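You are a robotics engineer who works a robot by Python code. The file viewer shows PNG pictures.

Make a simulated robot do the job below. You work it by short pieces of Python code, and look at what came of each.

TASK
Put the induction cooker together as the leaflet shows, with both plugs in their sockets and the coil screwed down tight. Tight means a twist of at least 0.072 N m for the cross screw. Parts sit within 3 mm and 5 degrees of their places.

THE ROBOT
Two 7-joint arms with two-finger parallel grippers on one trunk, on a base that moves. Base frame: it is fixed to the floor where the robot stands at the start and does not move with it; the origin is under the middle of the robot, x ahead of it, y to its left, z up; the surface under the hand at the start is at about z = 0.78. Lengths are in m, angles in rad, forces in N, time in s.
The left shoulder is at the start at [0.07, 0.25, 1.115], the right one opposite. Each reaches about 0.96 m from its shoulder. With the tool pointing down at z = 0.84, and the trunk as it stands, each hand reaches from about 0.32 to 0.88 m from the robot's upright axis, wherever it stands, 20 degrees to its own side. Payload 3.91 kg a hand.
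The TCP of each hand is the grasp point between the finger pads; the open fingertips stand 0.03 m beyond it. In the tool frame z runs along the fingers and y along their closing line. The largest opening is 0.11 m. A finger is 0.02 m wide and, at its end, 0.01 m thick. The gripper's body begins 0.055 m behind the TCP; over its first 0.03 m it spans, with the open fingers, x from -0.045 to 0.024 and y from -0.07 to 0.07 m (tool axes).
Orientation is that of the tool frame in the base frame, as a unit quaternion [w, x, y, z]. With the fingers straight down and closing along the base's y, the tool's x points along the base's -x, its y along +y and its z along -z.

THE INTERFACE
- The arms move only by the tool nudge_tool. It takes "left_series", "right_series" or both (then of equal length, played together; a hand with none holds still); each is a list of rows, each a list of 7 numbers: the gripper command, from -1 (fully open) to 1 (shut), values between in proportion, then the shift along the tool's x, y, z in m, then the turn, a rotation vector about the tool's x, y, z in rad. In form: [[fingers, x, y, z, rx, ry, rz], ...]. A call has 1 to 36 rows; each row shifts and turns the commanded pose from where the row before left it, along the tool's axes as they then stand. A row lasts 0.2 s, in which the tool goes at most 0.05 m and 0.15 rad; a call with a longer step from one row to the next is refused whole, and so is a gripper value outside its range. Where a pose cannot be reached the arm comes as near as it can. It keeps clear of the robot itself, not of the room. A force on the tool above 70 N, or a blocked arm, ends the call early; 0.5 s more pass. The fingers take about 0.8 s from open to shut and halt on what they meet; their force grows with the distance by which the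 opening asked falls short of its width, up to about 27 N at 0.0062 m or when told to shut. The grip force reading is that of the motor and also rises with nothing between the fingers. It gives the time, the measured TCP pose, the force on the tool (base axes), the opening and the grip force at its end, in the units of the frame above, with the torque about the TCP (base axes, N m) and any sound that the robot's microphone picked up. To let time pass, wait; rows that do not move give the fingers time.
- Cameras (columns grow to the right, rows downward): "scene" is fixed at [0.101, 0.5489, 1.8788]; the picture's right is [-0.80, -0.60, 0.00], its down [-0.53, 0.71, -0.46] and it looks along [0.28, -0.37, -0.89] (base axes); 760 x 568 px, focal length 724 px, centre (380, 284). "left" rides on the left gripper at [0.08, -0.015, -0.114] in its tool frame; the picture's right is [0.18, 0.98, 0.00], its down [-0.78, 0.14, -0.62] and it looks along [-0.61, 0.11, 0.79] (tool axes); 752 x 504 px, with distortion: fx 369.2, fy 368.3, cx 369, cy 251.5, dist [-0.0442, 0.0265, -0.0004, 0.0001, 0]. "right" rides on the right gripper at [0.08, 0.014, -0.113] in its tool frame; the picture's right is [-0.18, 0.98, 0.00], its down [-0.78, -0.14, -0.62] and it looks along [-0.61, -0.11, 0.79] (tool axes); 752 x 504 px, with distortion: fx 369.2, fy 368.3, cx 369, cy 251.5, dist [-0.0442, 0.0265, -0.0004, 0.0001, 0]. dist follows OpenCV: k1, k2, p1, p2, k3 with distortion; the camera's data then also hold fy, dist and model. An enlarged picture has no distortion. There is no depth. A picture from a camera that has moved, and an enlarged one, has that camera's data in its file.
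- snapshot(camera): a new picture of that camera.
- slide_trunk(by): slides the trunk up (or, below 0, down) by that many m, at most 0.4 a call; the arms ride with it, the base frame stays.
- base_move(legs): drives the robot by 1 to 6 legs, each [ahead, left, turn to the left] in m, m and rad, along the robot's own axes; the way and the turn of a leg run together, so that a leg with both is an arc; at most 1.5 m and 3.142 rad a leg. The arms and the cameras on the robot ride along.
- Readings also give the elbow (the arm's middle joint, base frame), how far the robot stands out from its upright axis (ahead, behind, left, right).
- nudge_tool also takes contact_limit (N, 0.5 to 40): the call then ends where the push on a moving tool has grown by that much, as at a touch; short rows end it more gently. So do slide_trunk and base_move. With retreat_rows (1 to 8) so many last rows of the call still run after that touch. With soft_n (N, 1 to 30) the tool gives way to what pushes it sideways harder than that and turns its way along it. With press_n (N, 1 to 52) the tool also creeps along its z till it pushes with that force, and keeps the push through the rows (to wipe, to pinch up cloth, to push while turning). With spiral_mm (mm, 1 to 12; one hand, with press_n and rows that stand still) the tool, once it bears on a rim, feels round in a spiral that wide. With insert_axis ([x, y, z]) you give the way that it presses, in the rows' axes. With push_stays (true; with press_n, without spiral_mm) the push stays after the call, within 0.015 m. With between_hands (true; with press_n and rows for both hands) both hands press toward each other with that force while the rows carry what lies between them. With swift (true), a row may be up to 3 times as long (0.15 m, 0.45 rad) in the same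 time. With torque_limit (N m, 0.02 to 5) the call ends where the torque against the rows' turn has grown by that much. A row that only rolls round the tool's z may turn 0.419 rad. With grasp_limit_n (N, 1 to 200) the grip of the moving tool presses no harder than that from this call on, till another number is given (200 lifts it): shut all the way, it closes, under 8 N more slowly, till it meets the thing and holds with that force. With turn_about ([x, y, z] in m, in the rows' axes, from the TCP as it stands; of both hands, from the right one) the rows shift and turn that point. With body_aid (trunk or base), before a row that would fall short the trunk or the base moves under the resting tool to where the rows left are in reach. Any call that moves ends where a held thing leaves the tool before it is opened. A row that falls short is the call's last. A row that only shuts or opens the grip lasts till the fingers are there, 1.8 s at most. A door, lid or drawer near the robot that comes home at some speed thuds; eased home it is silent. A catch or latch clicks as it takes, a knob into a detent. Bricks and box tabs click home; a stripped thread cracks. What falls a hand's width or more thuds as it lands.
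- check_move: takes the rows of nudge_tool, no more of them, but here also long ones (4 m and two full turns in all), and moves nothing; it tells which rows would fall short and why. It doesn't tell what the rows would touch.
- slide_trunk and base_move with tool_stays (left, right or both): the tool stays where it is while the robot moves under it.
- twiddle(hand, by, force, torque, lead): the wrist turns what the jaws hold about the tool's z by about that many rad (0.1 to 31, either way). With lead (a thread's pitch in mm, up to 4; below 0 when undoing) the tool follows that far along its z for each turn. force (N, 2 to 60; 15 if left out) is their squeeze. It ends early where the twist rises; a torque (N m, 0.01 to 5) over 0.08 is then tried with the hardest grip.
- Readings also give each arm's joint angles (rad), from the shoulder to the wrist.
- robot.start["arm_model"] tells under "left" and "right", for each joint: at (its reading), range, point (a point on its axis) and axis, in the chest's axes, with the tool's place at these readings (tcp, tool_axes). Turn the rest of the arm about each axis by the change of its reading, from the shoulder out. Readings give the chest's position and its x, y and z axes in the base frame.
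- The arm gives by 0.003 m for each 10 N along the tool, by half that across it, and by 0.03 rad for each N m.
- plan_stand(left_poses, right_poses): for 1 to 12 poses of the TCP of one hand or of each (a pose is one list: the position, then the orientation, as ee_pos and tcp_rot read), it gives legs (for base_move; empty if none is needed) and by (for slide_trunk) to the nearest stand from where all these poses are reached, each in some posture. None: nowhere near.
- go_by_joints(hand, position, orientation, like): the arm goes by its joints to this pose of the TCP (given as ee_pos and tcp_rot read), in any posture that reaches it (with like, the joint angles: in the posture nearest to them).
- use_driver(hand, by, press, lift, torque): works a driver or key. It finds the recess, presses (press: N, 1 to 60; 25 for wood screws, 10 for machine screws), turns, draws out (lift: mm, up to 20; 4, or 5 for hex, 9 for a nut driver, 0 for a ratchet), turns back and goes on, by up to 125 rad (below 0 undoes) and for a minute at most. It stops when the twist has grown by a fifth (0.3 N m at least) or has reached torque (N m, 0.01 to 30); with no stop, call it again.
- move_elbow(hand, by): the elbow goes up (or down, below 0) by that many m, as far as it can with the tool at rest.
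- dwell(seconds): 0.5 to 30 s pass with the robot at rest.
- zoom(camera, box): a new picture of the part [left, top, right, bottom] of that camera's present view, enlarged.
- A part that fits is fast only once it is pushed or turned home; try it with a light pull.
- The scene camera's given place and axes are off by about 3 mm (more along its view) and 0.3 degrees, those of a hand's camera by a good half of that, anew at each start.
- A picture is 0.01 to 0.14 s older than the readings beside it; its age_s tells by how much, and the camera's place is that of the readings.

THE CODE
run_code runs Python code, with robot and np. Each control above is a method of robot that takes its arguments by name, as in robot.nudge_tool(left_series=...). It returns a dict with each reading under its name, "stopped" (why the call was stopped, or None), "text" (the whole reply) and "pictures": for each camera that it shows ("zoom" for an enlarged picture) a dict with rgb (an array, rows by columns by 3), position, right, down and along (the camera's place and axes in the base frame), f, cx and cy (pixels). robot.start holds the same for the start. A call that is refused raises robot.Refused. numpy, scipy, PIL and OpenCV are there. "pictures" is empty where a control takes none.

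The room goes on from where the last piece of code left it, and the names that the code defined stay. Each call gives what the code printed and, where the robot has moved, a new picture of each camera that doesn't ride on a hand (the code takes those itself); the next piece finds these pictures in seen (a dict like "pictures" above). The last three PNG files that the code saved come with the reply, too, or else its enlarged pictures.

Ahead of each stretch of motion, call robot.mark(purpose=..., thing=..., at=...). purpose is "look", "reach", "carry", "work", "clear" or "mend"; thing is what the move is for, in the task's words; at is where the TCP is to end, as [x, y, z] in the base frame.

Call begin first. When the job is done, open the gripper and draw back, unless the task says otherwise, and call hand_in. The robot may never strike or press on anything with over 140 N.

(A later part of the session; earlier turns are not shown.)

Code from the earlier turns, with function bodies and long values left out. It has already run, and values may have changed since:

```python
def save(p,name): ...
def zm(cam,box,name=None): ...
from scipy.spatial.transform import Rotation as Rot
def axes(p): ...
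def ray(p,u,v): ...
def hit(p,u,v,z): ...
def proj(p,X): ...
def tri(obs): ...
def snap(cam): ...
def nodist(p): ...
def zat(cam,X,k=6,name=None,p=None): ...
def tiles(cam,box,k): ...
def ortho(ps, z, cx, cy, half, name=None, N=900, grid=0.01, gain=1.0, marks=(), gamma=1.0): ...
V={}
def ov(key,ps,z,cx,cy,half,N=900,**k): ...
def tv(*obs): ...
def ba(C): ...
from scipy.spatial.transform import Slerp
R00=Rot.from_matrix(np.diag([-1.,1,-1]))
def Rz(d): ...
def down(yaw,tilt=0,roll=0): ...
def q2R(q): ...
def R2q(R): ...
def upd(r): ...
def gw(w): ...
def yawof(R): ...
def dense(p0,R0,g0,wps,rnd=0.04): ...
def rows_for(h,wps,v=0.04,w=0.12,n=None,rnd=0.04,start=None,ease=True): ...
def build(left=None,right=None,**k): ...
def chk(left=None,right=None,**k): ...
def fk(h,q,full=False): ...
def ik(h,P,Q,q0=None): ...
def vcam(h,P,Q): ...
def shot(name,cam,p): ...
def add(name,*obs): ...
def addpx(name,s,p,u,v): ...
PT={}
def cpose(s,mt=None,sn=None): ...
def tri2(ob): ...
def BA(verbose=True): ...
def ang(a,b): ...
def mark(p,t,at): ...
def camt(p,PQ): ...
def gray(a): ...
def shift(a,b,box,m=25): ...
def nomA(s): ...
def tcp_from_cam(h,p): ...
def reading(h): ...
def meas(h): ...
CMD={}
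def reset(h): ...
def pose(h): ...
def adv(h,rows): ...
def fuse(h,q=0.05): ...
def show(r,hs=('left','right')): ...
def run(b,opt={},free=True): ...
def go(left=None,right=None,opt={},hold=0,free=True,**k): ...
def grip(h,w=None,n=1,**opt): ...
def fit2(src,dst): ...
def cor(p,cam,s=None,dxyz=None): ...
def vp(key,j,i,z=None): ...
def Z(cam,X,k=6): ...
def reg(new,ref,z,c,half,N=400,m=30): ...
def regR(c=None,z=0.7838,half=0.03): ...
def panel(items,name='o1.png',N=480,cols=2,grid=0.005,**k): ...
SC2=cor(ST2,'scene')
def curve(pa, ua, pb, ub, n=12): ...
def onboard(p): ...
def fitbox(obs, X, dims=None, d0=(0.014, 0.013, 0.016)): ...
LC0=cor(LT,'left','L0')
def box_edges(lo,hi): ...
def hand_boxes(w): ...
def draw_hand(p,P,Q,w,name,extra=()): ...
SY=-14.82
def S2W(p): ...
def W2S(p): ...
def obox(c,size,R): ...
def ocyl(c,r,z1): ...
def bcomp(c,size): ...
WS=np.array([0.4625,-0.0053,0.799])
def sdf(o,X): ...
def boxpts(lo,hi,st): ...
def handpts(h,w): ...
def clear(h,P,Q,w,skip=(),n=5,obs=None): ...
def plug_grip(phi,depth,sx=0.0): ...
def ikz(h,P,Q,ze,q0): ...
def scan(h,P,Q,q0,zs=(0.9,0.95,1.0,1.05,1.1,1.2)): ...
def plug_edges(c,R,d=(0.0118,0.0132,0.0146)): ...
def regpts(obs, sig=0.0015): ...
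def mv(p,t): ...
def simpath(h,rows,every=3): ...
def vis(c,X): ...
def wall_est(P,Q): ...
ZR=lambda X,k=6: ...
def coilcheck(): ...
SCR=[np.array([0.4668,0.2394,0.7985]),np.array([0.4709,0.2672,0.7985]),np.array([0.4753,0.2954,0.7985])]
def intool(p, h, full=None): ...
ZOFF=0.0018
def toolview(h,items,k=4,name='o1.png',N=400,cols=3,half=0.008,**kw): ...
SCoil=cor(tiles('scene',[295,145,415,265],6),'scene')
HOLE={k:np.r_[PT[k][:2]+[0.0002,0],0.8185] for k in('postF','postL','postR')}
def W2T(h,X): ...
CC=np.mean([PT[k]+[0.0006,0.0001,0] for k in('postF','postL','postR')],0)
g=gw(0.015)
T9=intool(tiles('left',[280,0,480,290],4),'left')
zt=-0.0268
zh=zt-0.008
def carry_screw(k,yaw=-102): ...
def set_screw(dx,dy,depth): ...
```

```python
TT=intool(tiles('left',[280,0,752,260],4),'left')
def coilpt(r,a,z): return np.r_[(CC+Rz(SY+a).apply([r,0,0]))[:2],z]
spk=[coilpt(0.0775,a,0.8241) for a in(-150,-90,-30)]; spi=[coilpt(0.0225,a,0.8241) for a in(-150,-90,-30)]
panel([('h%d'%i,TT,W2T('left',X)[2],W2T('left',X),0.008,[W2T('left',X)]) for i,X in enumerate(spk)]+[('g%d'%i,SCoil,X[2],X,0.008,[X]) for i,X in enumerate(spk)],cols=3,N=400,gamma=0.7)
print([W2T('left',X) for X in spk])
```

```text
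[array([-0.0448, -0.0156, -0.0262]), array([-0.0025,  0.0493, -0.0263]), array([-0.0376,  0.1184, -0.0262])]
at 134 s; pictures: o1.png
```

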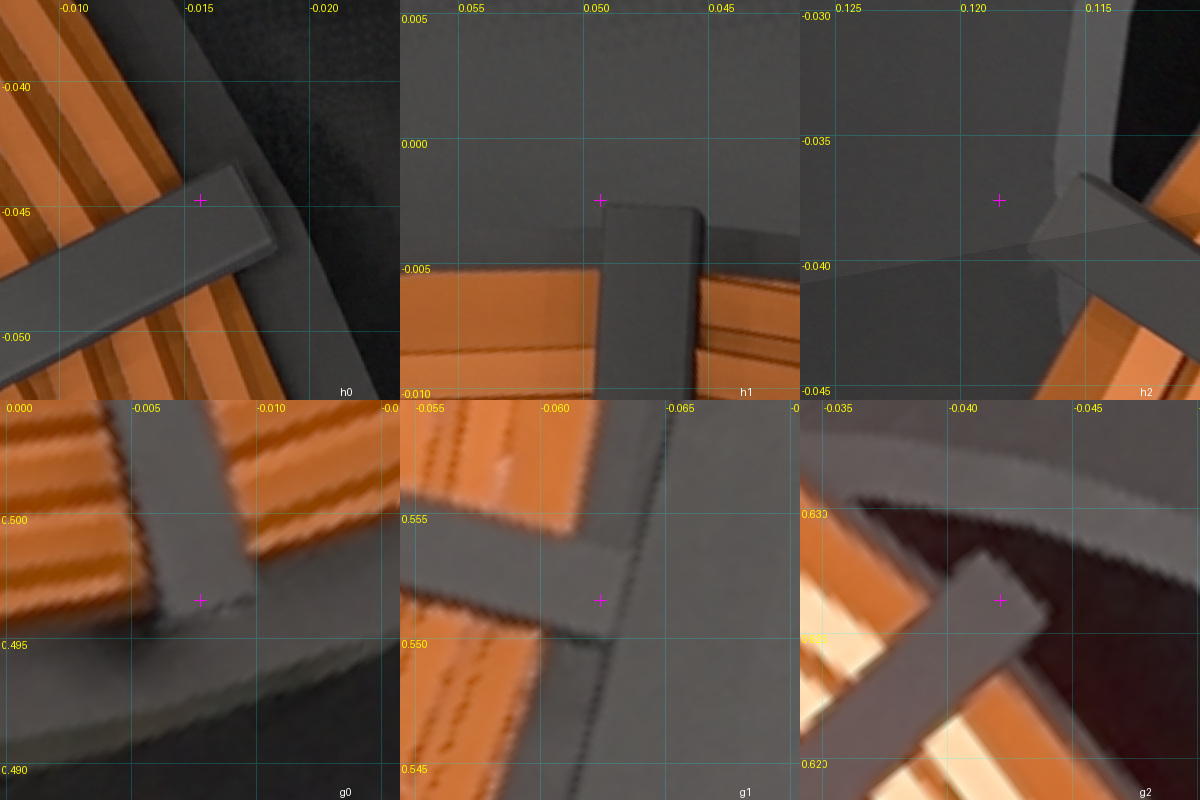

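```python
P,Q=CMD['left']; mark('clear','screw',P+[0,0,0.04])
r=grip('left',0.0125)
Gs=SCR[2]+[-0.0026,-0.0003,0.0268+ZOFF-0.0005]; mark('reach','screw',Gs)
wp=[(P+[0,0,0.045],Q,gw(0.013)),(Gs+[0,0,0.07],down(-100),gw(0.015)),(Gs+[0,0,0.009],down(-99))]
r=go(left=wp,rnd=0.025,w=0.14)
T9=intool(tiles('left',[280,0,480,300],4),'left')
zt=-0.0358; zh=zt-0.008
panel([('t1',T9,zt,[0,0],0.008,[[0,0]]),('t3',T9,zh,[0.0562,0],0.012,[[0.0562,0]]),('t4',T9,zh,[-0.012,0],0.012,[[-0.0141,0]])],cols=3,N=400)
zat('scene',CC,5,'z1.png')
```

```text
t 134.7 stopped: None
left read [ 0.5028 -0.0533  0.8528] cmd [ 0.5027 -0.0547  0.8521] yaw -101.77/-101.76 z [-0.0003 -0.0028 -1.    ] F [0.5, 0.9, -0.2] T [0.05, -0.01, -0.05] w 0.0123 g 0.0 elb [0.4527, 0.3154, 1.0062]
left joints allow a turn about the tool's z of: [2.618, -3.316]|left_mean force: [0.35, -0.98, 0.18]|right_mean force: [0.17, 0.32, 0.32]
t 138.3 stopped: None
left read [0.4754 0.2957 0.839 ] cmd [0.475  0.2961 0.837 ] yaw -99.41/-99.24 z [ 0.0018  0.0041 -1.    ] F [-0.5, 0.9, -0.2] T [0.03, -0.02, 0.0] w 0.015 g 0.0 elb [0.2551, 0.5945, 1.0383]
left joints allow a turn about the tool's z of: [2.269, -3.665]
at 138 s; pictures: scene, o1.png, z1.png
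```

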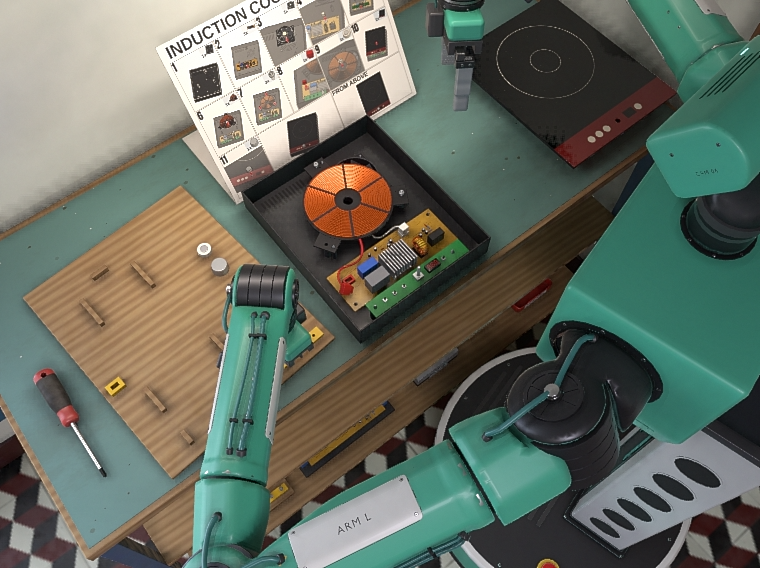

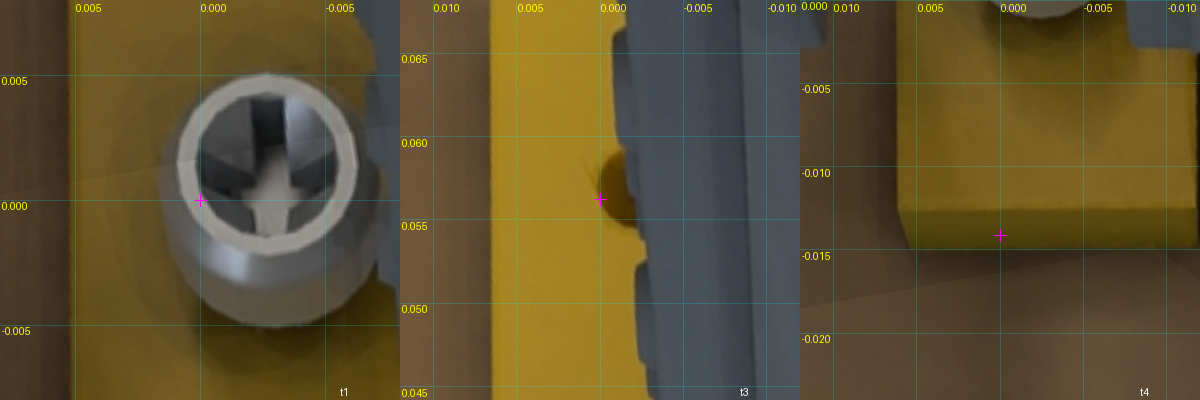

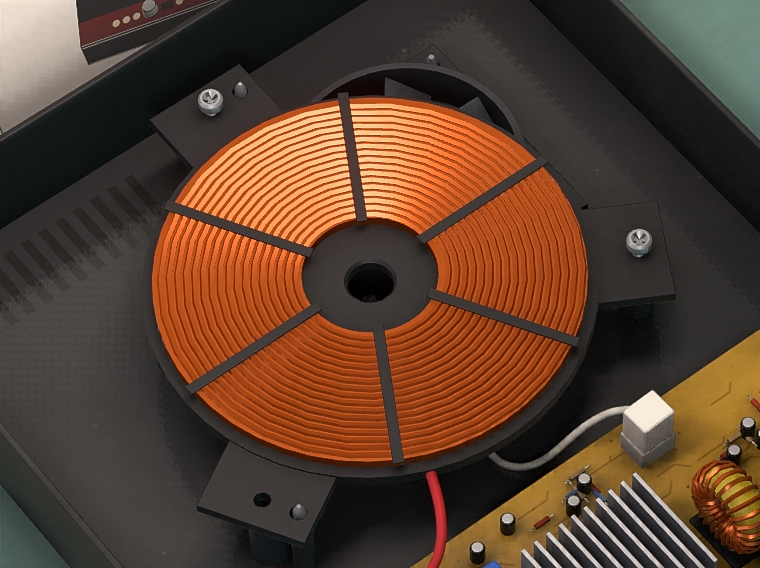

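```python
g=gw(0.015)
r=run({'left_series':[[g,-0.0016,-0.0017,0.003,0,0,0],[g,-0.0007,-0.0006,0.005,0,0,0],[g,0,0,0.0029,0,0,0],[g,0,0,0,0,0,0],[1,0,0,0,0,0,0]]},free=False)
toolview('left',[np.array([0,0,-0.0268])],cols=1,name='o2.png')
if 0.007<r['left_width']<0.0095: carry_screw('postL')
```

```text
t 139.7 stopped: None
left read [0.471  0.2938 0.8275] cmd [0.4724 0.2942 0.8261] yaw -99.41/-99.24 z [-0.0015 -0.0013 -1.    ] F [1.0, -0.2, 0.6] T [0.01, -0.01, 0.0] w 0.0087 g 11.4 elb [0.2576, 0.5967, 1.0338]
left joints allow a turn about the tool's z of: [2.269, -3.665]|left_mean force: [-0.08, -0.33, 0.09]|right_mean force: [-0.19, 0.23, -0.04]
rows 9
every row is in reach
t 142.4 stopped: None
left read [0.5432 0.1029 0.8633] cmd [0.5445 0.1035 0.8631] yaw -102.02/-101.97 z [ 0.0016  0.0013 -1.    ] F [0.1, 0.5, 0.7] T [-0.03, -0.01, 0.01] w 0.0082 g 19.9 elb [0.4045, 0.4468, 1.0184]
left joints allow a turn about the tool's z of: [2.443, -3.665]
[-0.0009  0.0016 -0.0428] [ 0.0835  0.0451 -0.0428] 0.09496773157516585
at 142 s; pictures: scene, o1.png, l.png, z2.png
```

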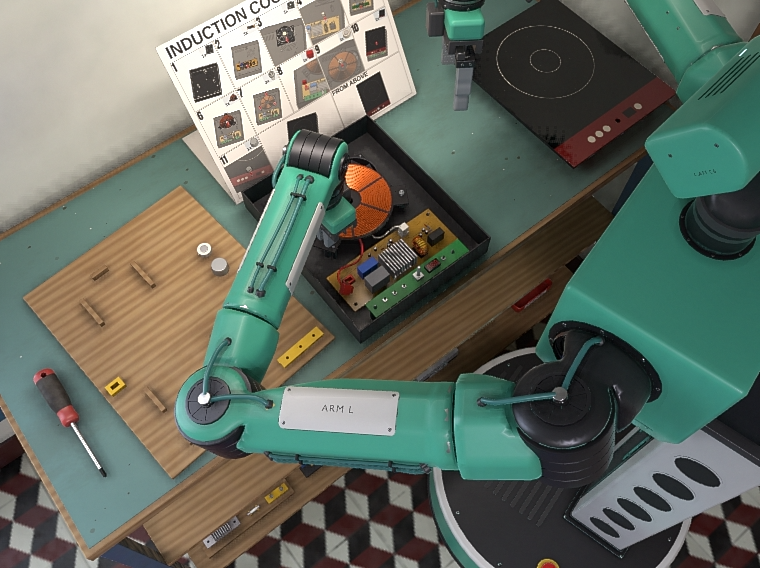

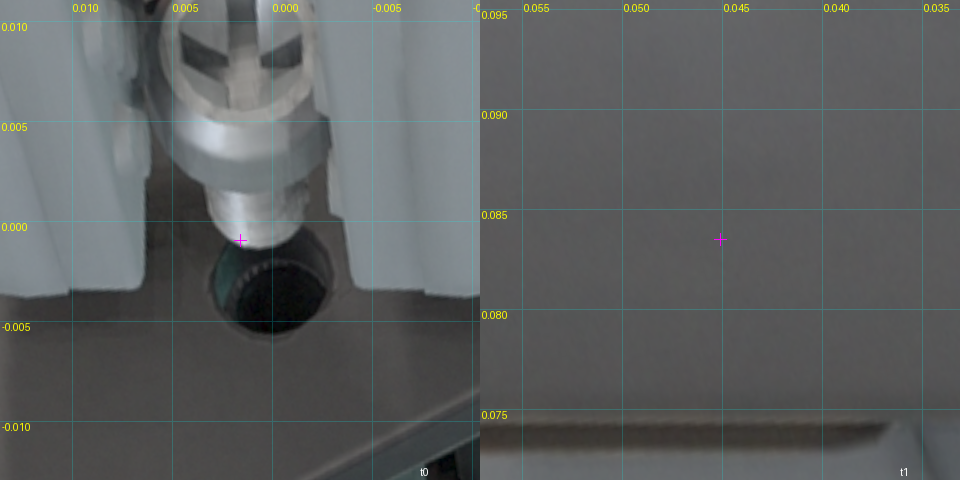

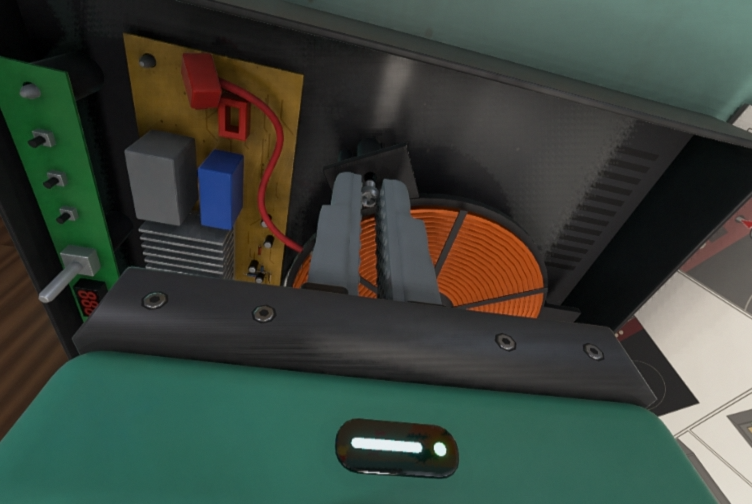

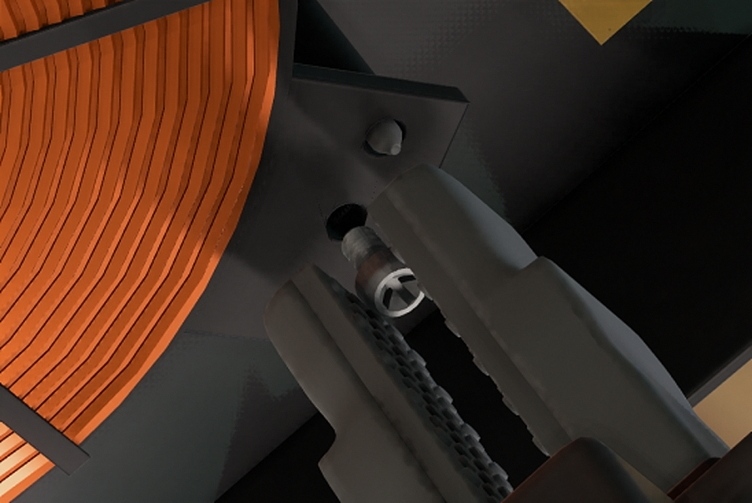

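```python
zR=ZR(HOLE['postL']+[0,0,0.004],8)
P,Q=CMD['left']
def T2W(h,p):
    # a tool-frame picture put in the world by the commanded pose
    P,Q=CMD[h]; M=(Q*R00.inv()).as_matrix(); d=dict(p); A=M@axes(p); d.update(position=P-[0,0,ZOFF]+M@np.array(p['position']),right=A[:,0],down=A[:,1],along=A[:,2]); return d
full=intool(snap('left'),'left'); zL=T2W('left',intool(zat('left',[0,0,-0.04],5,None,full),'left'))
panel([('a1',zR,0.8185,HOLE['postL'],0.012,[HOLE['postL']]),('a2',zL,0.8185,HOLE['postL'],0.012,[HOLE['postL']])],N=600,gamma=0.6)
print((HOLE['postL']-zR['position'])/(zR['position'][2]-0.8185),(HOLE['postL']-zL['position'])/(zL['position'][2]-0.8185))
```

```text
[ 0.3352  0.7929 -1.    ] [-0.0067 -0.5146 -1.    ]
at 142 s; pictures: o1.png
```

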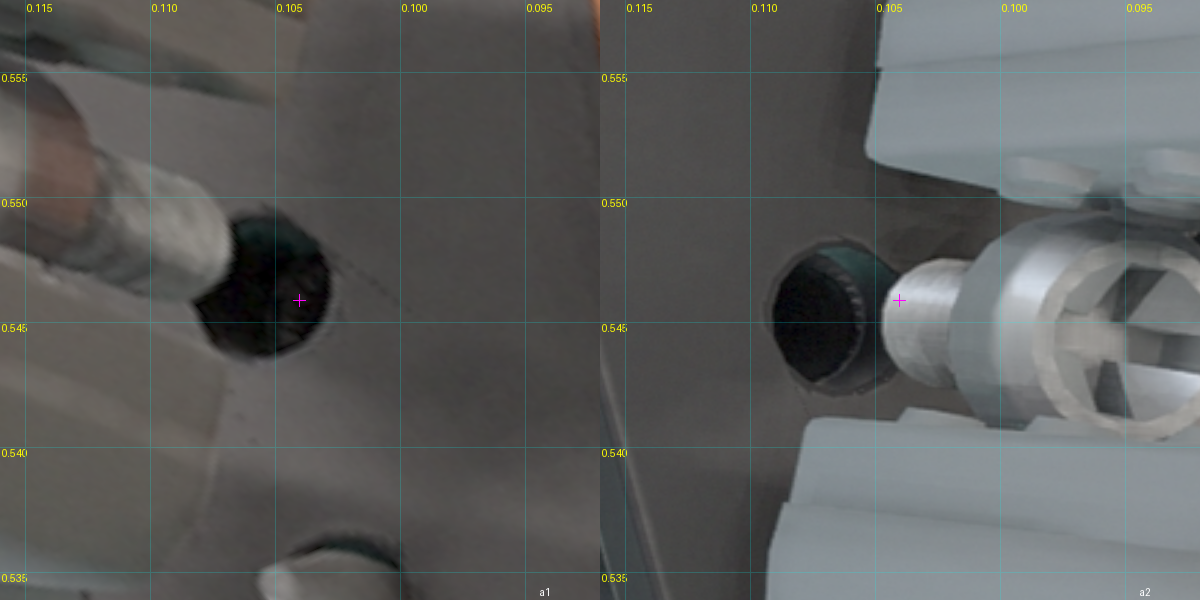

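```python
P,Q=CMD['left']; Z0=P[2]; d=Q.inv().apply([0,0.001,0]); 
rows=[[1,d[0],d[1],0.002,0,0,0],[1,0,0,0.002,0,0,0],[1,0,0,0.002,0,0,0],[1,0,0,0.0015,0,0,0]]+[[1,0,0,0.0001,0,0,0.14]]*8+[[1,0,0,0.0015,0,0,0]]*4
r=run({'left_series':rows},dict(contact_limit=5)); print('sunk',Z0-CMD['left'][0][2])
toolview('left',[np.array([0,0,-0.033])],half=0.012,gamma=0.6,cols=1); zat('right',HOLE['postL']+[0,0,0.004],10,'z2.png')
```

```text
t 146.3 stopped: stopped in row 16 (left hand): the force on the tool changed by as much as was asked; the commanded pose now lies on the row's line, as far along as the tool got
left read [0.543  0.1048 0.8526] cmd [0.5436 0.1043 0.8517] yaw -166.11/-166.05 z [ 0.  0. -1.] F [-0.9, -1.5, -0.5] T [-0.06, 0.04, -0.01] w 0.0082 g 20.1 elb [0.4039, 0.4538, 1.0332]
left joints allow a turn about the tool's z of: [1.222, -4.712]|stopped in row 16 (left hand): the force on the tool changed by as much as was asked; the commanded pose now lies on the row's line, as far along as the tool got
sunk 0.011447389736658486
at 146 s; pictures: scene, o1.png, z2.png
```

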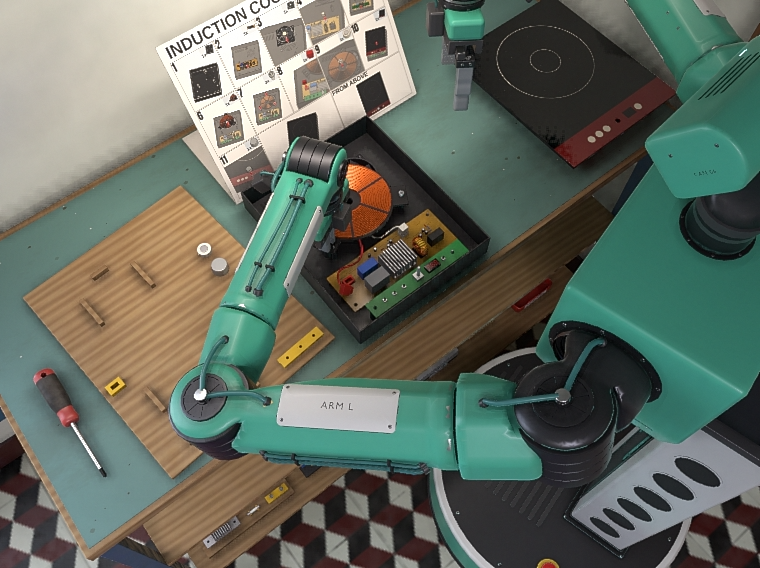

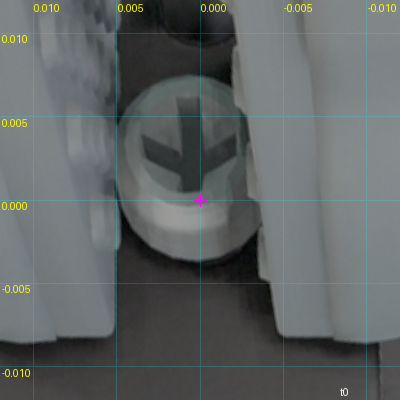

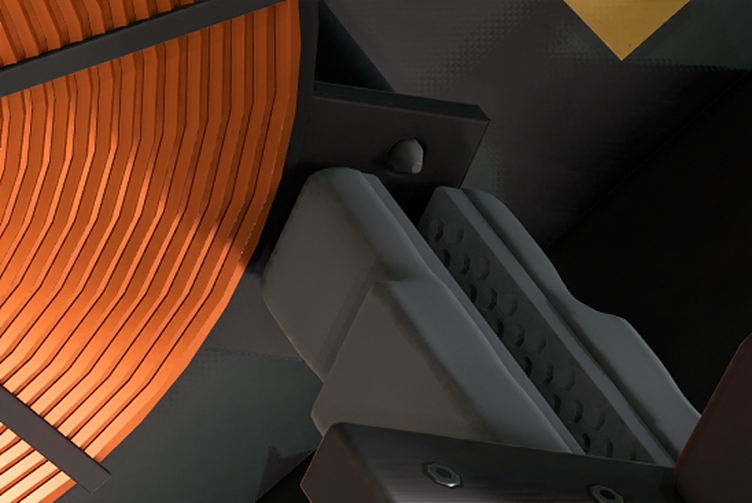

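```python
panel([('d1',SC2,0.795,[0.665,0.577],0.12,[]),('d2',LC0,0.795,[0.665,0.577],0.12,[])],N=720,gamma=0.7)
zat('scene',[0.72,0.565,0.795],10,'z1.png'); zat('scene',[0.57,0.6,0.79],24,'z2.png')
```

```text
at 146 s; pictures: o1.png, z1.png, z2.png
```

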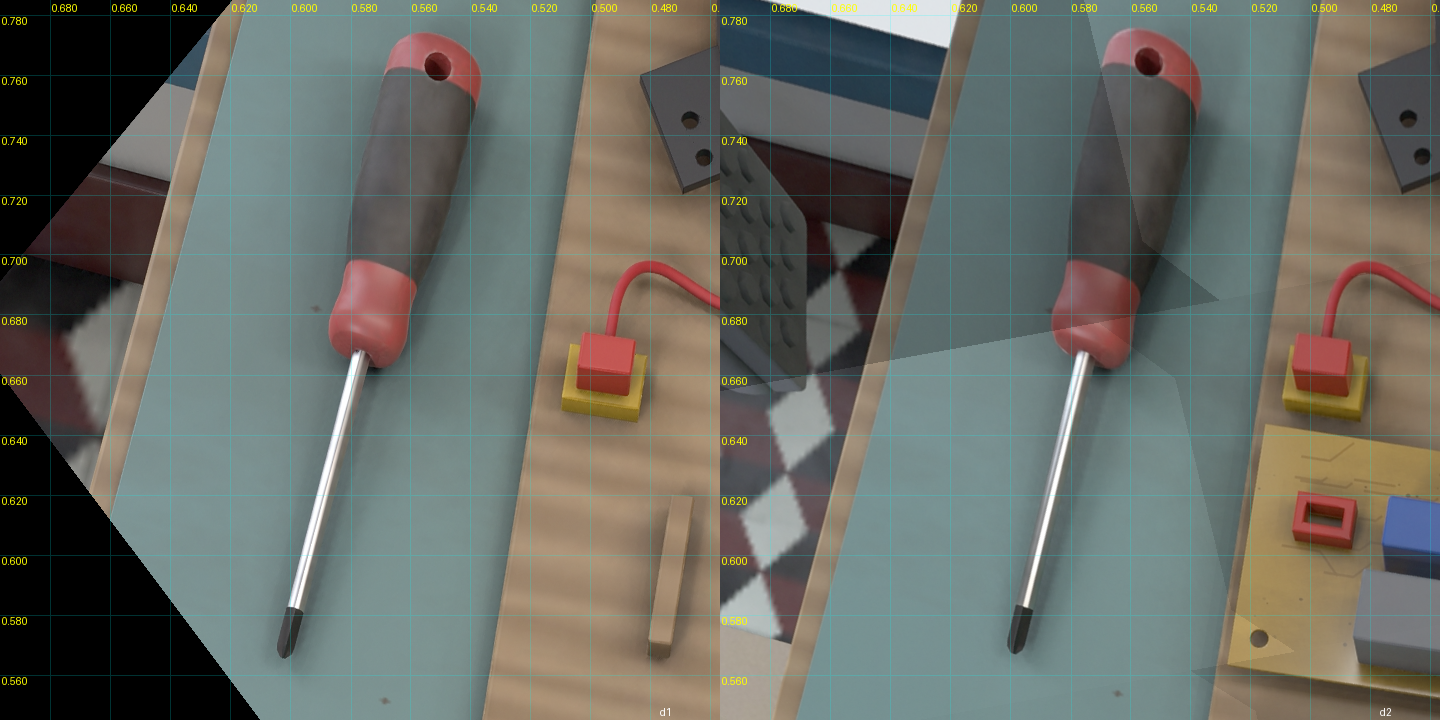

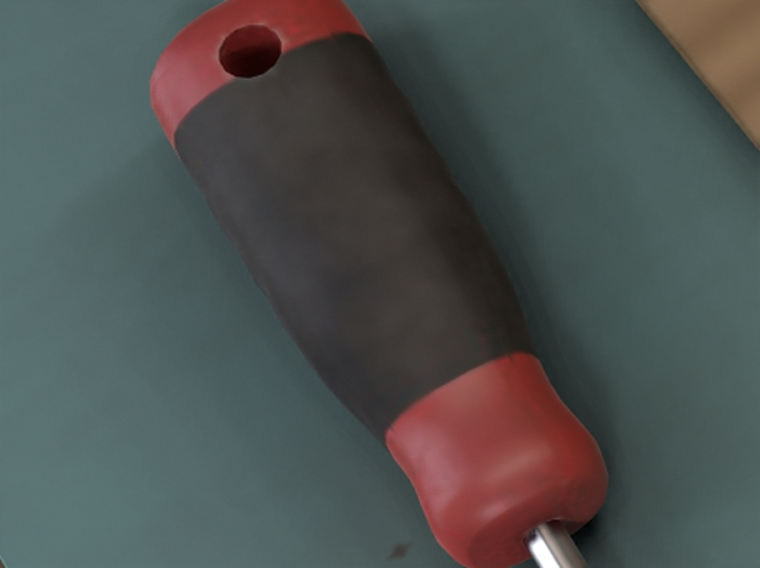

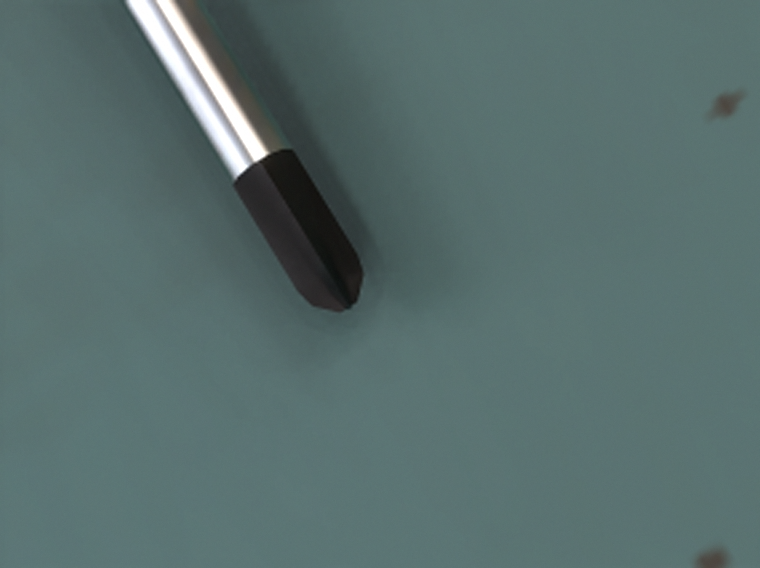

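```python
tipD=tv(('d1',285,657),('d2',1015,654))[0]; entD=tv(('d1',361,350),('d2',1085,352))[0]; print(tipD,entD,tv(('d1',438,66),('d2',1148,61)),tv(('d1',384,700),('d2',1117,693)))
tipD=vp('d1',285,657,0.7835); entD=vp('d1',361,350,0.7902); dD=(tipD-entD)/np.linalg.norm(tipD-entD); print(tipD,entD,dD,np.linalg.norm(tipD-entD))
gD=entD-0.037*dD; dyaw=ang(tipD,entD); QD=down(dyaw); PD=np.array([gD[0],gD[1],0.7835+0.03+ZOFF]); print(gD,dyaw,PD)
gT=QD.inv().apply(gD+[0,0,ZOFF]-PD); dT=QD.inv().apply(dD); print(gT,dT)
def hand_over(G,yh,tilt,ryaw):
    QL=down(yh,tilt); PL=np.array(G)-QL.apply(gT); d=QL.apply(dT)
    Q0=down(ryaw); z0=np.array([0,0,-1.]); ax=np.cross(z0,d); QR=Rot.from_rotvec(ax/np.linalg.norm(ax)*np.arccos(z0@d))*Q0
    return PL,QL,np.array(G)-0.051*d,QR,d
qL,e=ik('left',PD,QD,[1.4,1.1,-1.3,1.2,1.5,-1.6,0.5]); print('pick',qL,e)
for G,yh,tilt in(((0.50,0.12,1.0),-70,-78),((0.52,0.12,1.0),-55,-78),((0.55,0.15,1.0),-55,-75)):
    PL,QL,PR,QR,d=hand_over(G,yh,tilt,yh+90); q=qL
    for t in np.linspace(0,1,8): q,e=ik('left',PD+(PL-PD)*t+[0,0,0.1*np.sin(np.pi*t)],Slerp([0,1],Rot.concatenate([QD,QL]))(t),q)
    q2,e2=ik('right',PR,QR); print(d,'\n L',np.round(q,2),round(e,2),fk('left',q,True)[2][3],'\n R',np.round(q2,2),round(e2,2),fk('right',q2,True)[2][3])
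```

```text
[0.5704 0.6024 0.784 ] [0.6708 0.5768 0.7897] (array([0.7539, 0.551 , 0.8096]), [0.2, 0.2]) (array([0.5587, 0.5692, 0.7774]), [0.3, 0.3])
[0.571  0.6026 0.7835] [0.6709 0.5768 0.7902] [-0.9663  0.2493 -0.0648] 0.10338569255827057
[0.7066 0.5676 0.7926] -14.467402064954264 [0.7066 0.5676 0.8153]
[0.     0.     0.0209] [ 0.9979 -0.      0.0648]
pick [ 1.3138  0.8531 -1.3733  0.8326  1.4466 -1.4595 -0.2829] 0.000799746719760496
[-0.0493  0.1354 -0.9896] 
 L [ 0.9   1.18 -1.02  2.24  2.01 -0.37 -0.69] 0.0 [0.2095 0.6109 1.0185] 
 R [ 1.63  0.09 -1.31  1.58 -1.45  1.7  -1.97] 0.0 [ 0.4696 -0.2678  1.1414]
[-0.0826  0.118  -0.9896] 
 L [ 0.84  1.14 -0.98  2.33  0.94 -0.35  0.36] 0.0 [0.213  0.6052 1.0038] 
 R [ 1.62  0.07 -1.31  1.48 -1.44  1.73 -2.3 ] 0.0 [ 0.4699 -0.2589  1.1403]
[-0.1122  0.1603 -0.9807] 
 L [ 1.01  1.2  -1.11  2.23  1.29 -0.32  0.08] 0.0 [0.2126 0.614  1.0363] 
 R [ 1.62 -0.01 -1.31  1.31 -1.44  1.7  -2.4 ] 0.0 [ 0.4694 -0.2299  1.1398]
at 146 s; pictures: none, as the robot has not moved
```

```python
P,Q=CMD['left']; mark('clear','screw',P+[0,0,0.04])
r=grip('left',0.012); mark('reach','screwdriver',PD)
wp=[(P+[0,0,0.05],Q,gw(0.013)),([0.62,0.35,0.92],down(-92),gw(0.035)),(PD+[0,0,0.075],down(-18),gw(0.05)),(PD+[0,0,0.035],QD)]
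c=chk(left=wp,w=0.145)
if 'every row' in c['text']:
    r=go(left=wp,w=0.145); save(snap('left'),'l.png')
    TT=T2Wl=[T2W('left',p) for p in intool(tiles('left',[250,0,500,300],3),'left')]
    panel([('d3',TT,0.7926,[0.70,0.57],0.08,[gD,entD]),('d4',SC2,0.7926,[0.70,0.57],0.08,[gD,entD])],N=600,gamma=0.7); zat('scene',CC,5,'z1.png')
```

```text
t 146.9 stopped: None
left read [0.5437 0.1063 0.8521] cmd [0.5436 0.1043 0.8517] yaw -166.11/-166.05 z [-0.002  -0.0002 -1.    ] F [0.3, 0.9, 0.1] T [0.01, 0.01, 0.0] w 0.0123 g 0.0 elb [0.4039, 0.4538, 1.0332]
left joints allow a turn about the tool's z of: [1.222, -4.712]|left_mean force: [-0.32, -0.53, -0.06]|right_mean force: [-0.04, 0.38, 0.29]
rows 22
every row is in reach
t 152.4 stopped: None
left read [0.7066 0.5675 0.8511] cmd [0.707  0.5682 0.8503] yaw -14.70/-14.63 z [-0.0022 -0.0017 -1.    ] F [0.2, 0.1, 0.5] T [-0.02, -0.02, 0.04] w 0.0499 g 0.0 elb [0.3343, 0.5458, 1.0535]
left joints allow a turn about the tool's z of: [2.618, -3.316]
at 152 s; pictures: scene, l.png, o1.png, z1.png
```

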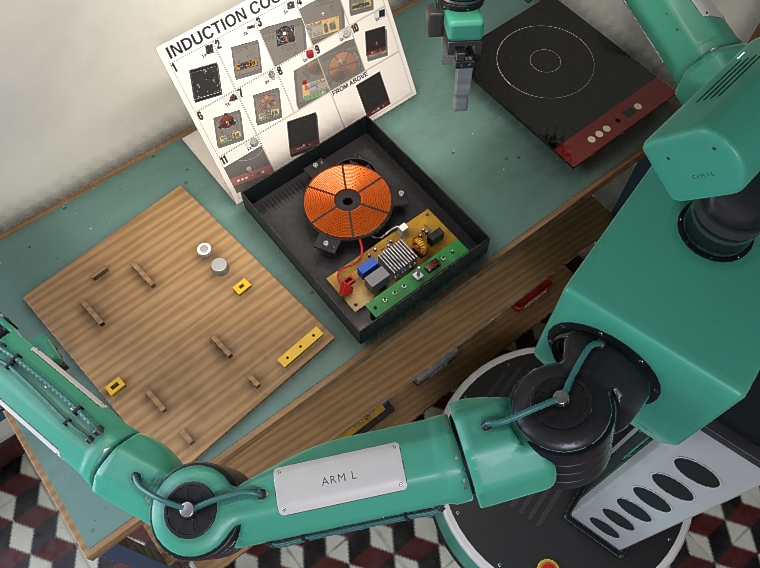

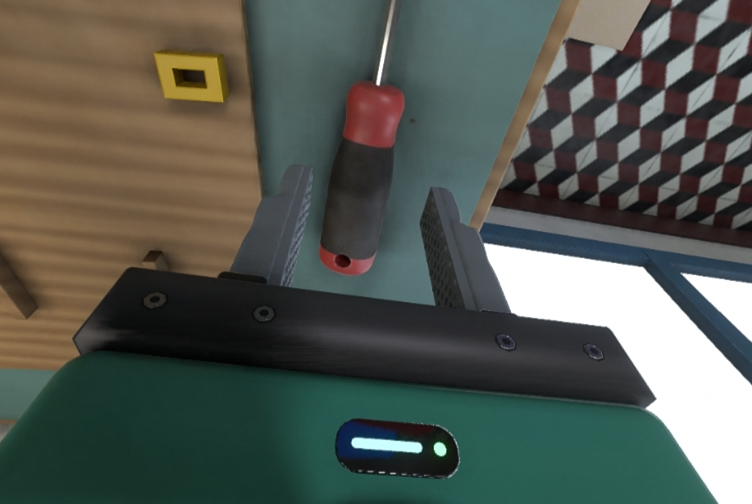

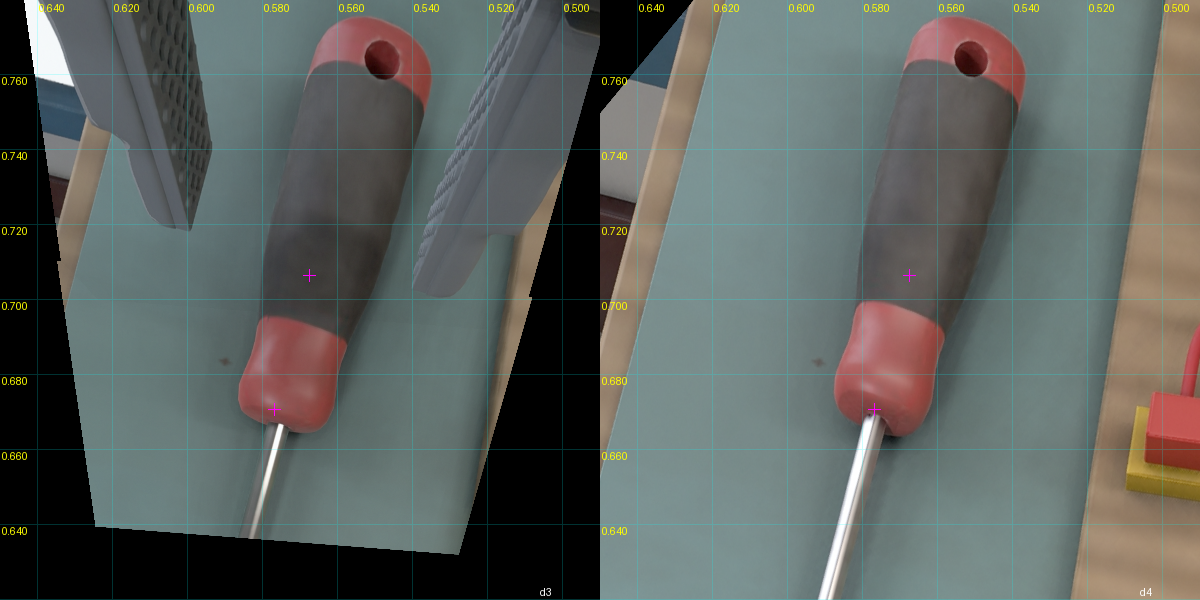

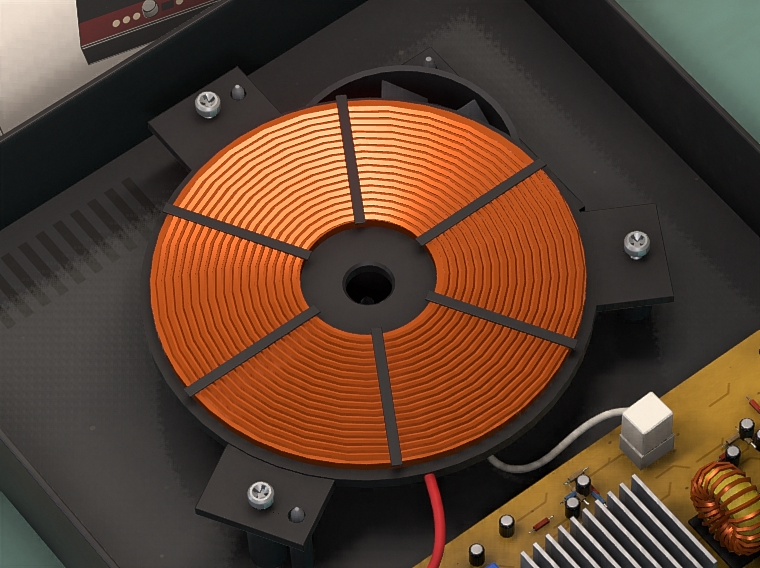

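```python
PD=PD+[0,-0.0008,0]
r=go(left=[(PD,QD,gw(0.04))],v=0.015)
r=grip('left',None,grasp_limit_n=200)
PD0,QD0=CMD['left']
TT=intool(tiles('left',[250,0,500,300],3),'left')
panel([('d3',TT,-0.021,[0.0,0],0.07,[[0,0]])],N=700,gamma=0.7,cols=1)
```

```text
t 153.9 stopped: None
left read [0.708  0.5659 0.8165] cmd [0.7072 0.5666 0.8155] yaw -14.70/-14.58 z [ 0.0022  0.0017 -1.    ] F [-0.3, -0.6, -0.2] T [0.04, -0.02, -0.03] w 0.041 g 0.1 elb [0.3336, 0.539, 1.0404]
left joints allow a turn about the tool's z of: [2.618, -3.316]
t 154.4 stopped: None
left read [0.7082 0.566  0.8162] cmd [0.7072 0.5666 0.8155] yaw -14.70/-14.58 z [ 0.0022  0.0017 -1.    ] F [-0.6, -1.2, 0.4] T [-0.04, -0.03, -0.03] w 0.0317 g 27.1 elb [0.3336, 0.539, 1.0404]
left joints allow a turn about the tool's z of: [2.618, -3.316]|left_mean force: [0.17, -0.45, 0.08]|right_mean force: [0.26, -0.01, 0.15]
at 154 s; pictures: scene, o1.png
```

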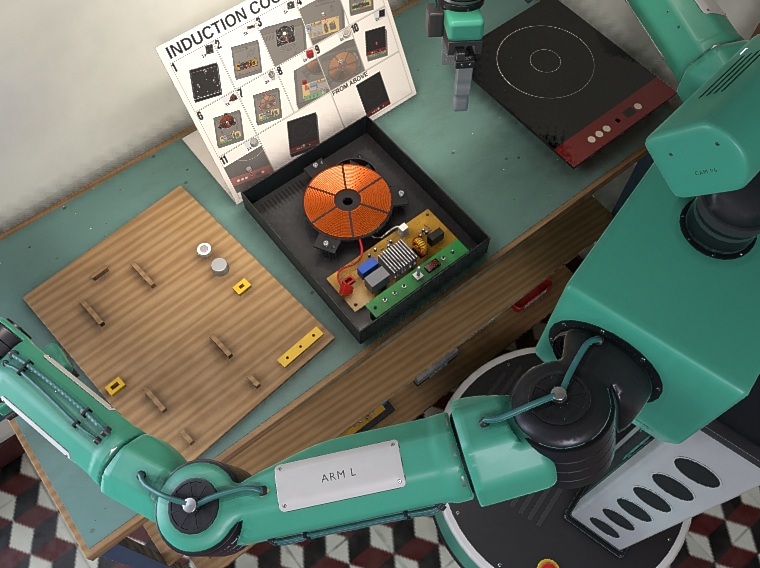

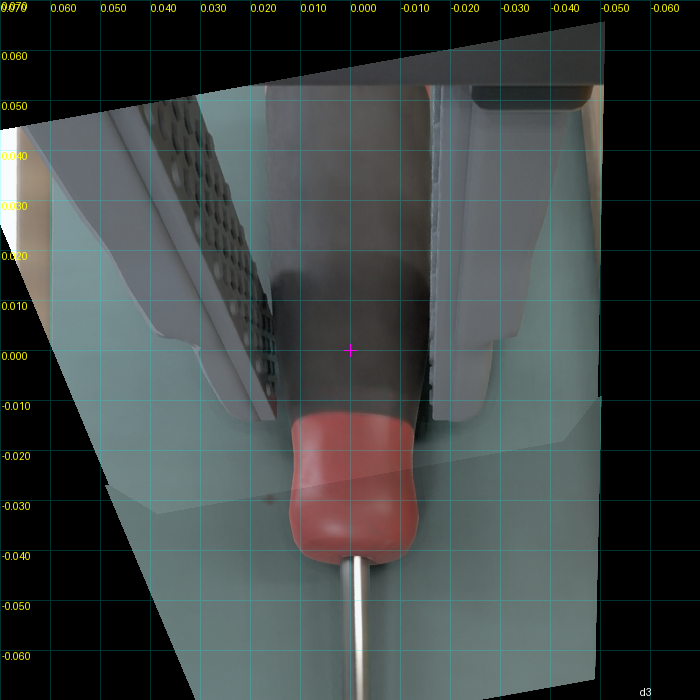

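```python
Gh=np.array([0.50,0.12,1.0]); PL,QL,PR,QR,d=hand_over(Gh,-66,-78,24)
P,Q=CMD['left']; sl=Slerp([0,1],Rot.concatenate([Q,QL]))
wl=[(P+[0,0,0.07],Q),([0.60,0.40,0.99],sl(0.45)),(PL,QL)]
wr=[([0.47,-0.10,1.12],QR,gw(0.07)),(PR-0.085*d+[0,-0.03,0],QR,gw(0.05))]
b=build(left=wl,right=wr)
def tiptrace(h,rows,tipT):
    P,Q=CMD[h]; out=[]
    for row in rows:
        P=P+Q.apply(row[1:4]);Q=Q*Rot.from_rotvec(row[4:7]); out.append(P+Q.apply(tipT))
    return np.array(out)
print(np.round(np.c_[tiptrace('left',b['left_series'],gT+0.14*dT),tiptrace('left',b['left_series'],gT-0.07*dT),tiptrace('right',b['right_series'],[0,0,0.03])],3))
simpath('right',b['right_series']); print(robot.check_move(**b)['text'])
```

```text
[[ 0.572  0.602  0.801  0.775  0.549  0.815  0.468 -0.123  1.058]
 [ 0.571  0.601  0.833  0.774  0.548  0.846  0.468 -0.119  1.062]
 [ 0.564  0.589  0.856  0.765  0.531  0.879  0.468 -0.114  1.068]
 [ 0.554  0.568  0.862  0.748  0.502  0.905  0.468 -0.109  1.074]
 [ 0.543  0.544  0.866  0.729  0.47   0.929  0.469 -0.103  1.08 ]
 [ 0.533  0.518  0.871  0.71   0.439  0.953  0.47  -0.096  1.084]
 [ 0.525  0.491  0.876  0.689  0.409  0.978  0.471 -0.085  1.088]
 [ 0.517  0.463  0.882  0.668  0.379  1.001  0.475 -0.067  1.092]
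 [ 0.511  0.43   0.882  0.648  0.347  1.018  0.479 -0.049  1.094]
 [ 0.508  0.392  0.876  0.628  0.312  1.028  0.482 -0.032  1.096]
 [ 0.505  0.352  0.87   0.608  0.277  1.037  0.486 -0.014  1.097]
 [ 0.502  0.312  0.866  0.588  0.242  1.044  0.49   0.004  1.099]
 [ 0.5    0.27   0.862  0.568  0.208  1.052  0.494  0.022  1.1  ]
 [ 0.498  0.227  0.861  0.547  0.175  1.058  0.498  0.04   1.102]
 [ 0.495  0.183  0.86   0.525  0.143  1.064  0.502  0.058  1.103]
 [ 0.493  0.153  0.861  0.511  0.121  1.068  0.505  0.07   1.104]
 [ 0.492  0.138  0.861  0.504  0.111  1.069  0.506  0.076  1.105]]
elbow z min/end 1.121 1.192 wall min/end 0.083 0.284 ikerr 0.00 [ 1.74  0.16 -1.24  1.56 -1.32  1.8  -2.08]
every row is in reach
at 154 s; pictures: scene
```

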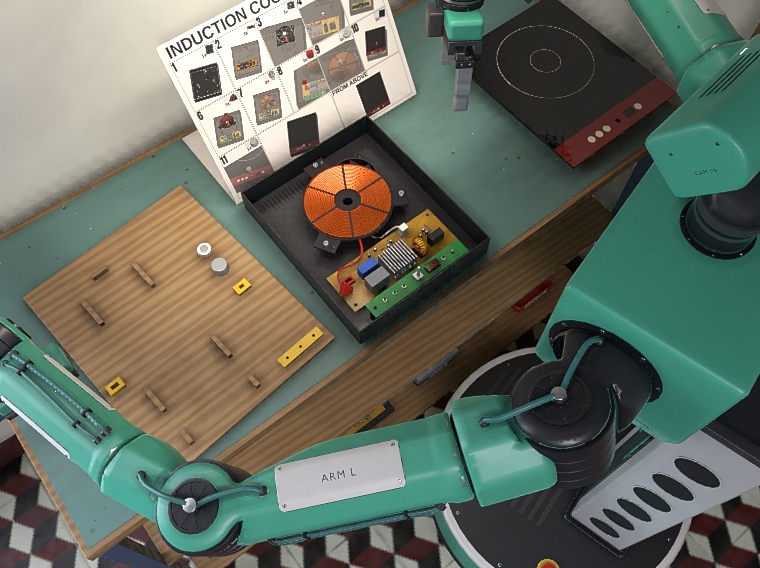

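```python
SN2=cor(tiles('scene',[295,145,425,305],6),'scene')
for c in(CC,PT['postR']+[-0.05,0,0]): print('shell shift',reg(SN2,SCoil,0.8228 if c is CC else 0.7902,c,0.03))
dSh=-reg(SN2,SCoil,0.8228,CC,0.05)[0]; print(dSh)
RN2=cor(tiles('right',[290,120,500,280],6),'right'); d2,q=reg(RN2,SN2,0.8228,CC,0.045); print(d2,q); RN2=mv(RN2,d2)
zh=0.825; it=[]
for T in(SN2,RN2):
    for k in('postF','postL','postR'): X=np.r_[(PT[k]+dSh)[:2],zh]; it.append((k+str(len(it)),T,zh,X,0.008,[X]))
panel(it,cols=3,N=400)
zsP=cor(zat('scene',[0.465,0.14,0.8],20,'z1.png'),'scene'); zrP=mv(cor(zat('right',[0.465,0.14,0.8],14,'z2.png'),'right'),d2)
```

```text
shell shift (array([ 0.0008, -0.0023,  0.    ]), 0.99)
shell shift (array([0.0039, 0.0045, 0.    ]), 0.95)
[-0.0008  0.0023 -0.    ]
[-0.0007 -0.0016  0.    ] 0.49
at 154 s; pictures: o1.png, z1.png, z2.png
```

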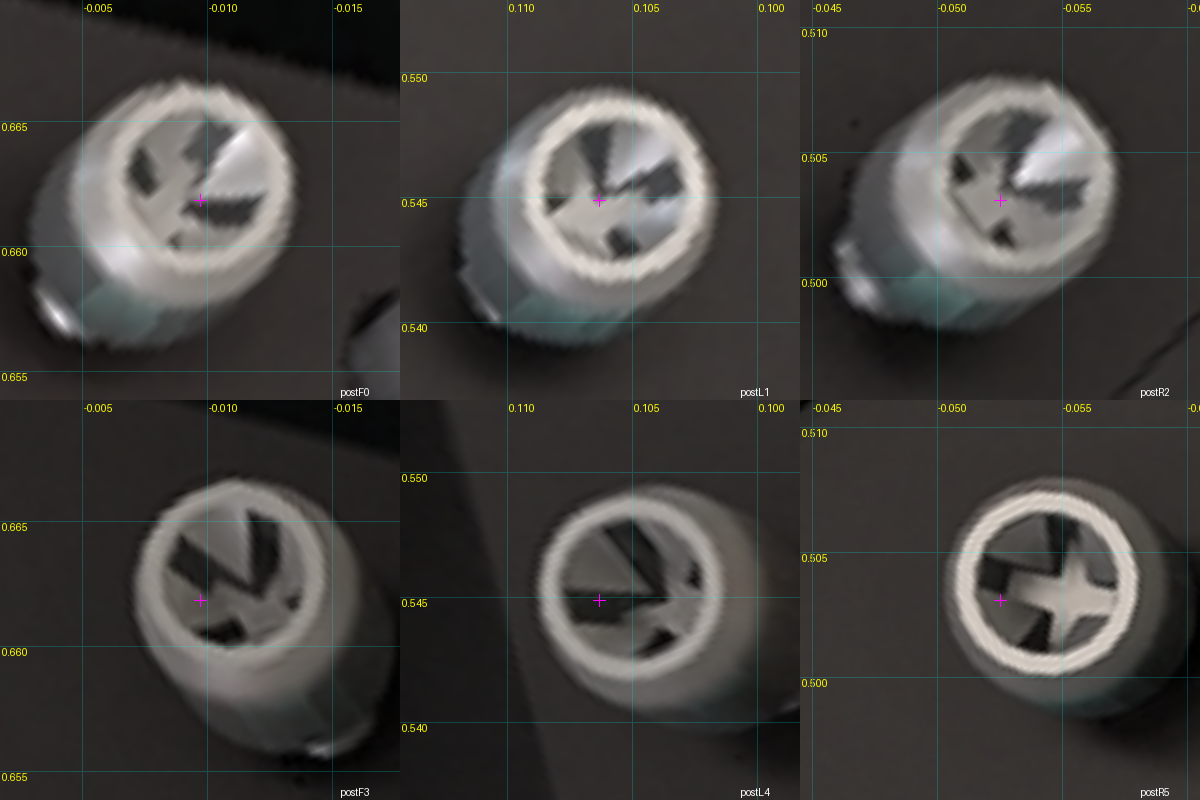

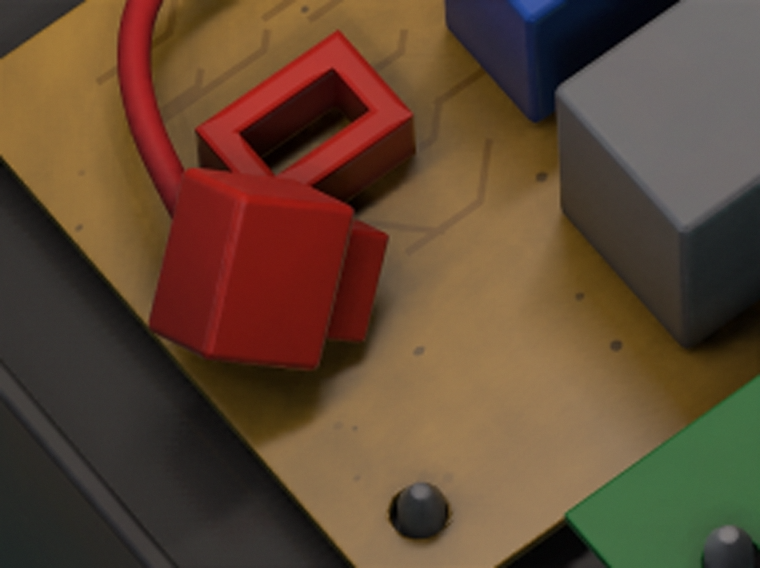

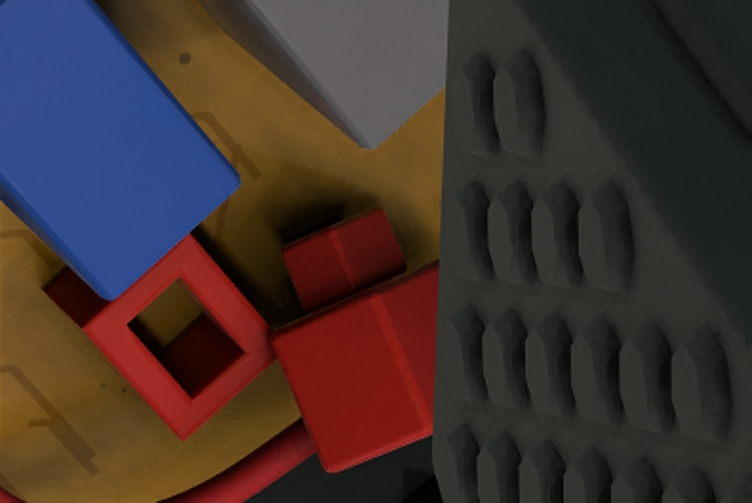

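```python
def shellpose(new,ref,marks,verbose=True):
    src=[];dst=[]
    for X,half in marks:
        d,q=reg(new,ref,X[2],X,half,N=300,m=70)
        if verbose: print(np.round(X,3),np.round(-d*1000,2),q)
        if q>0.8: src.append(X);dst.append(X-d)
    R,t=fit2(src,dst); print('turn deg',np.degrees(R.as_rotvec()[2]),'shift at coil',R.apply(CC)+t-CC,'res',np.round(np.abs(R.apply(src)+t-dst).max()*1000,2)); return R,t
marks=[(np.r_[PT['mpinR'][:2],0.7902],0.014),(np.r_[PT['mpinL'][:2],0.7902],0.014),(coilpt(0.075,30,0.824),0.016),(coilpt(0.075,-30,0.824),0.016),(coilpt(0.075,-90,0.824),0.016),(coilpt(0.075,90,0.824),0.016),(np.r_[WS[:2],0.8135],0.016)]
Rsh,tsh=shellpose(SN2,SCoil,marks)
def NOW(X): return Rsh.apply(X)+tsh
HEAD={}
for k,key,(j,i) in(('postF','postF0',(198,177)),('postL','postL1',(616,189)),('postR','postR2',(1020,175))):
    p=NOW(PT[k]); o=V[key]['o']; d=vp(key,j,i)-o; s=(d[:2]@(p[:2]-o[:2]))/(d[:2]@d[:2]); X=o+s*d; print(k,p,X); HEAD[k]=np.r_[p[:2],X[2]]
```

```text
[ 0.451 -0.064  0.79 ] [ 6.53  6.53 -0.  ] 1.0
[0.445 0.154 0.79 ] [ 6.53  6.53 -0.  ] 1.0
[0.644 0.032 0.824] [-0.79  2.24 -0.  ] 0.99
[ 0.625 -0.04   0.824] [-0.78  2.25 -0.  ] 0.98
[ 0.552 -0.06   0.824] [-0.79  2.25 -0.  ] 0.98
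[0.591 0.085 0.824] [-0.81  2.27 -0.  ] 0.99
[ 0.462 -0.005  0.814] [-0.17  1.39 -0.  ] 1.0
turn deg -0.7968402041148925 shift at coil [0.0014 0.0029 0.    ] res 6.22
postF [ 0.6637 -0.0103  0.814 ] [ 0.6636 -0.0104  0.8235]
postL [0.5483 0.1073 0.8143] [0.546  0.105  0.8233]
postR [ 0.5043 -0.0509  0.8138] [ 0.5031 -0.0518  0.8277]
at 154 s; pictures: none, as the robot has not moved
```

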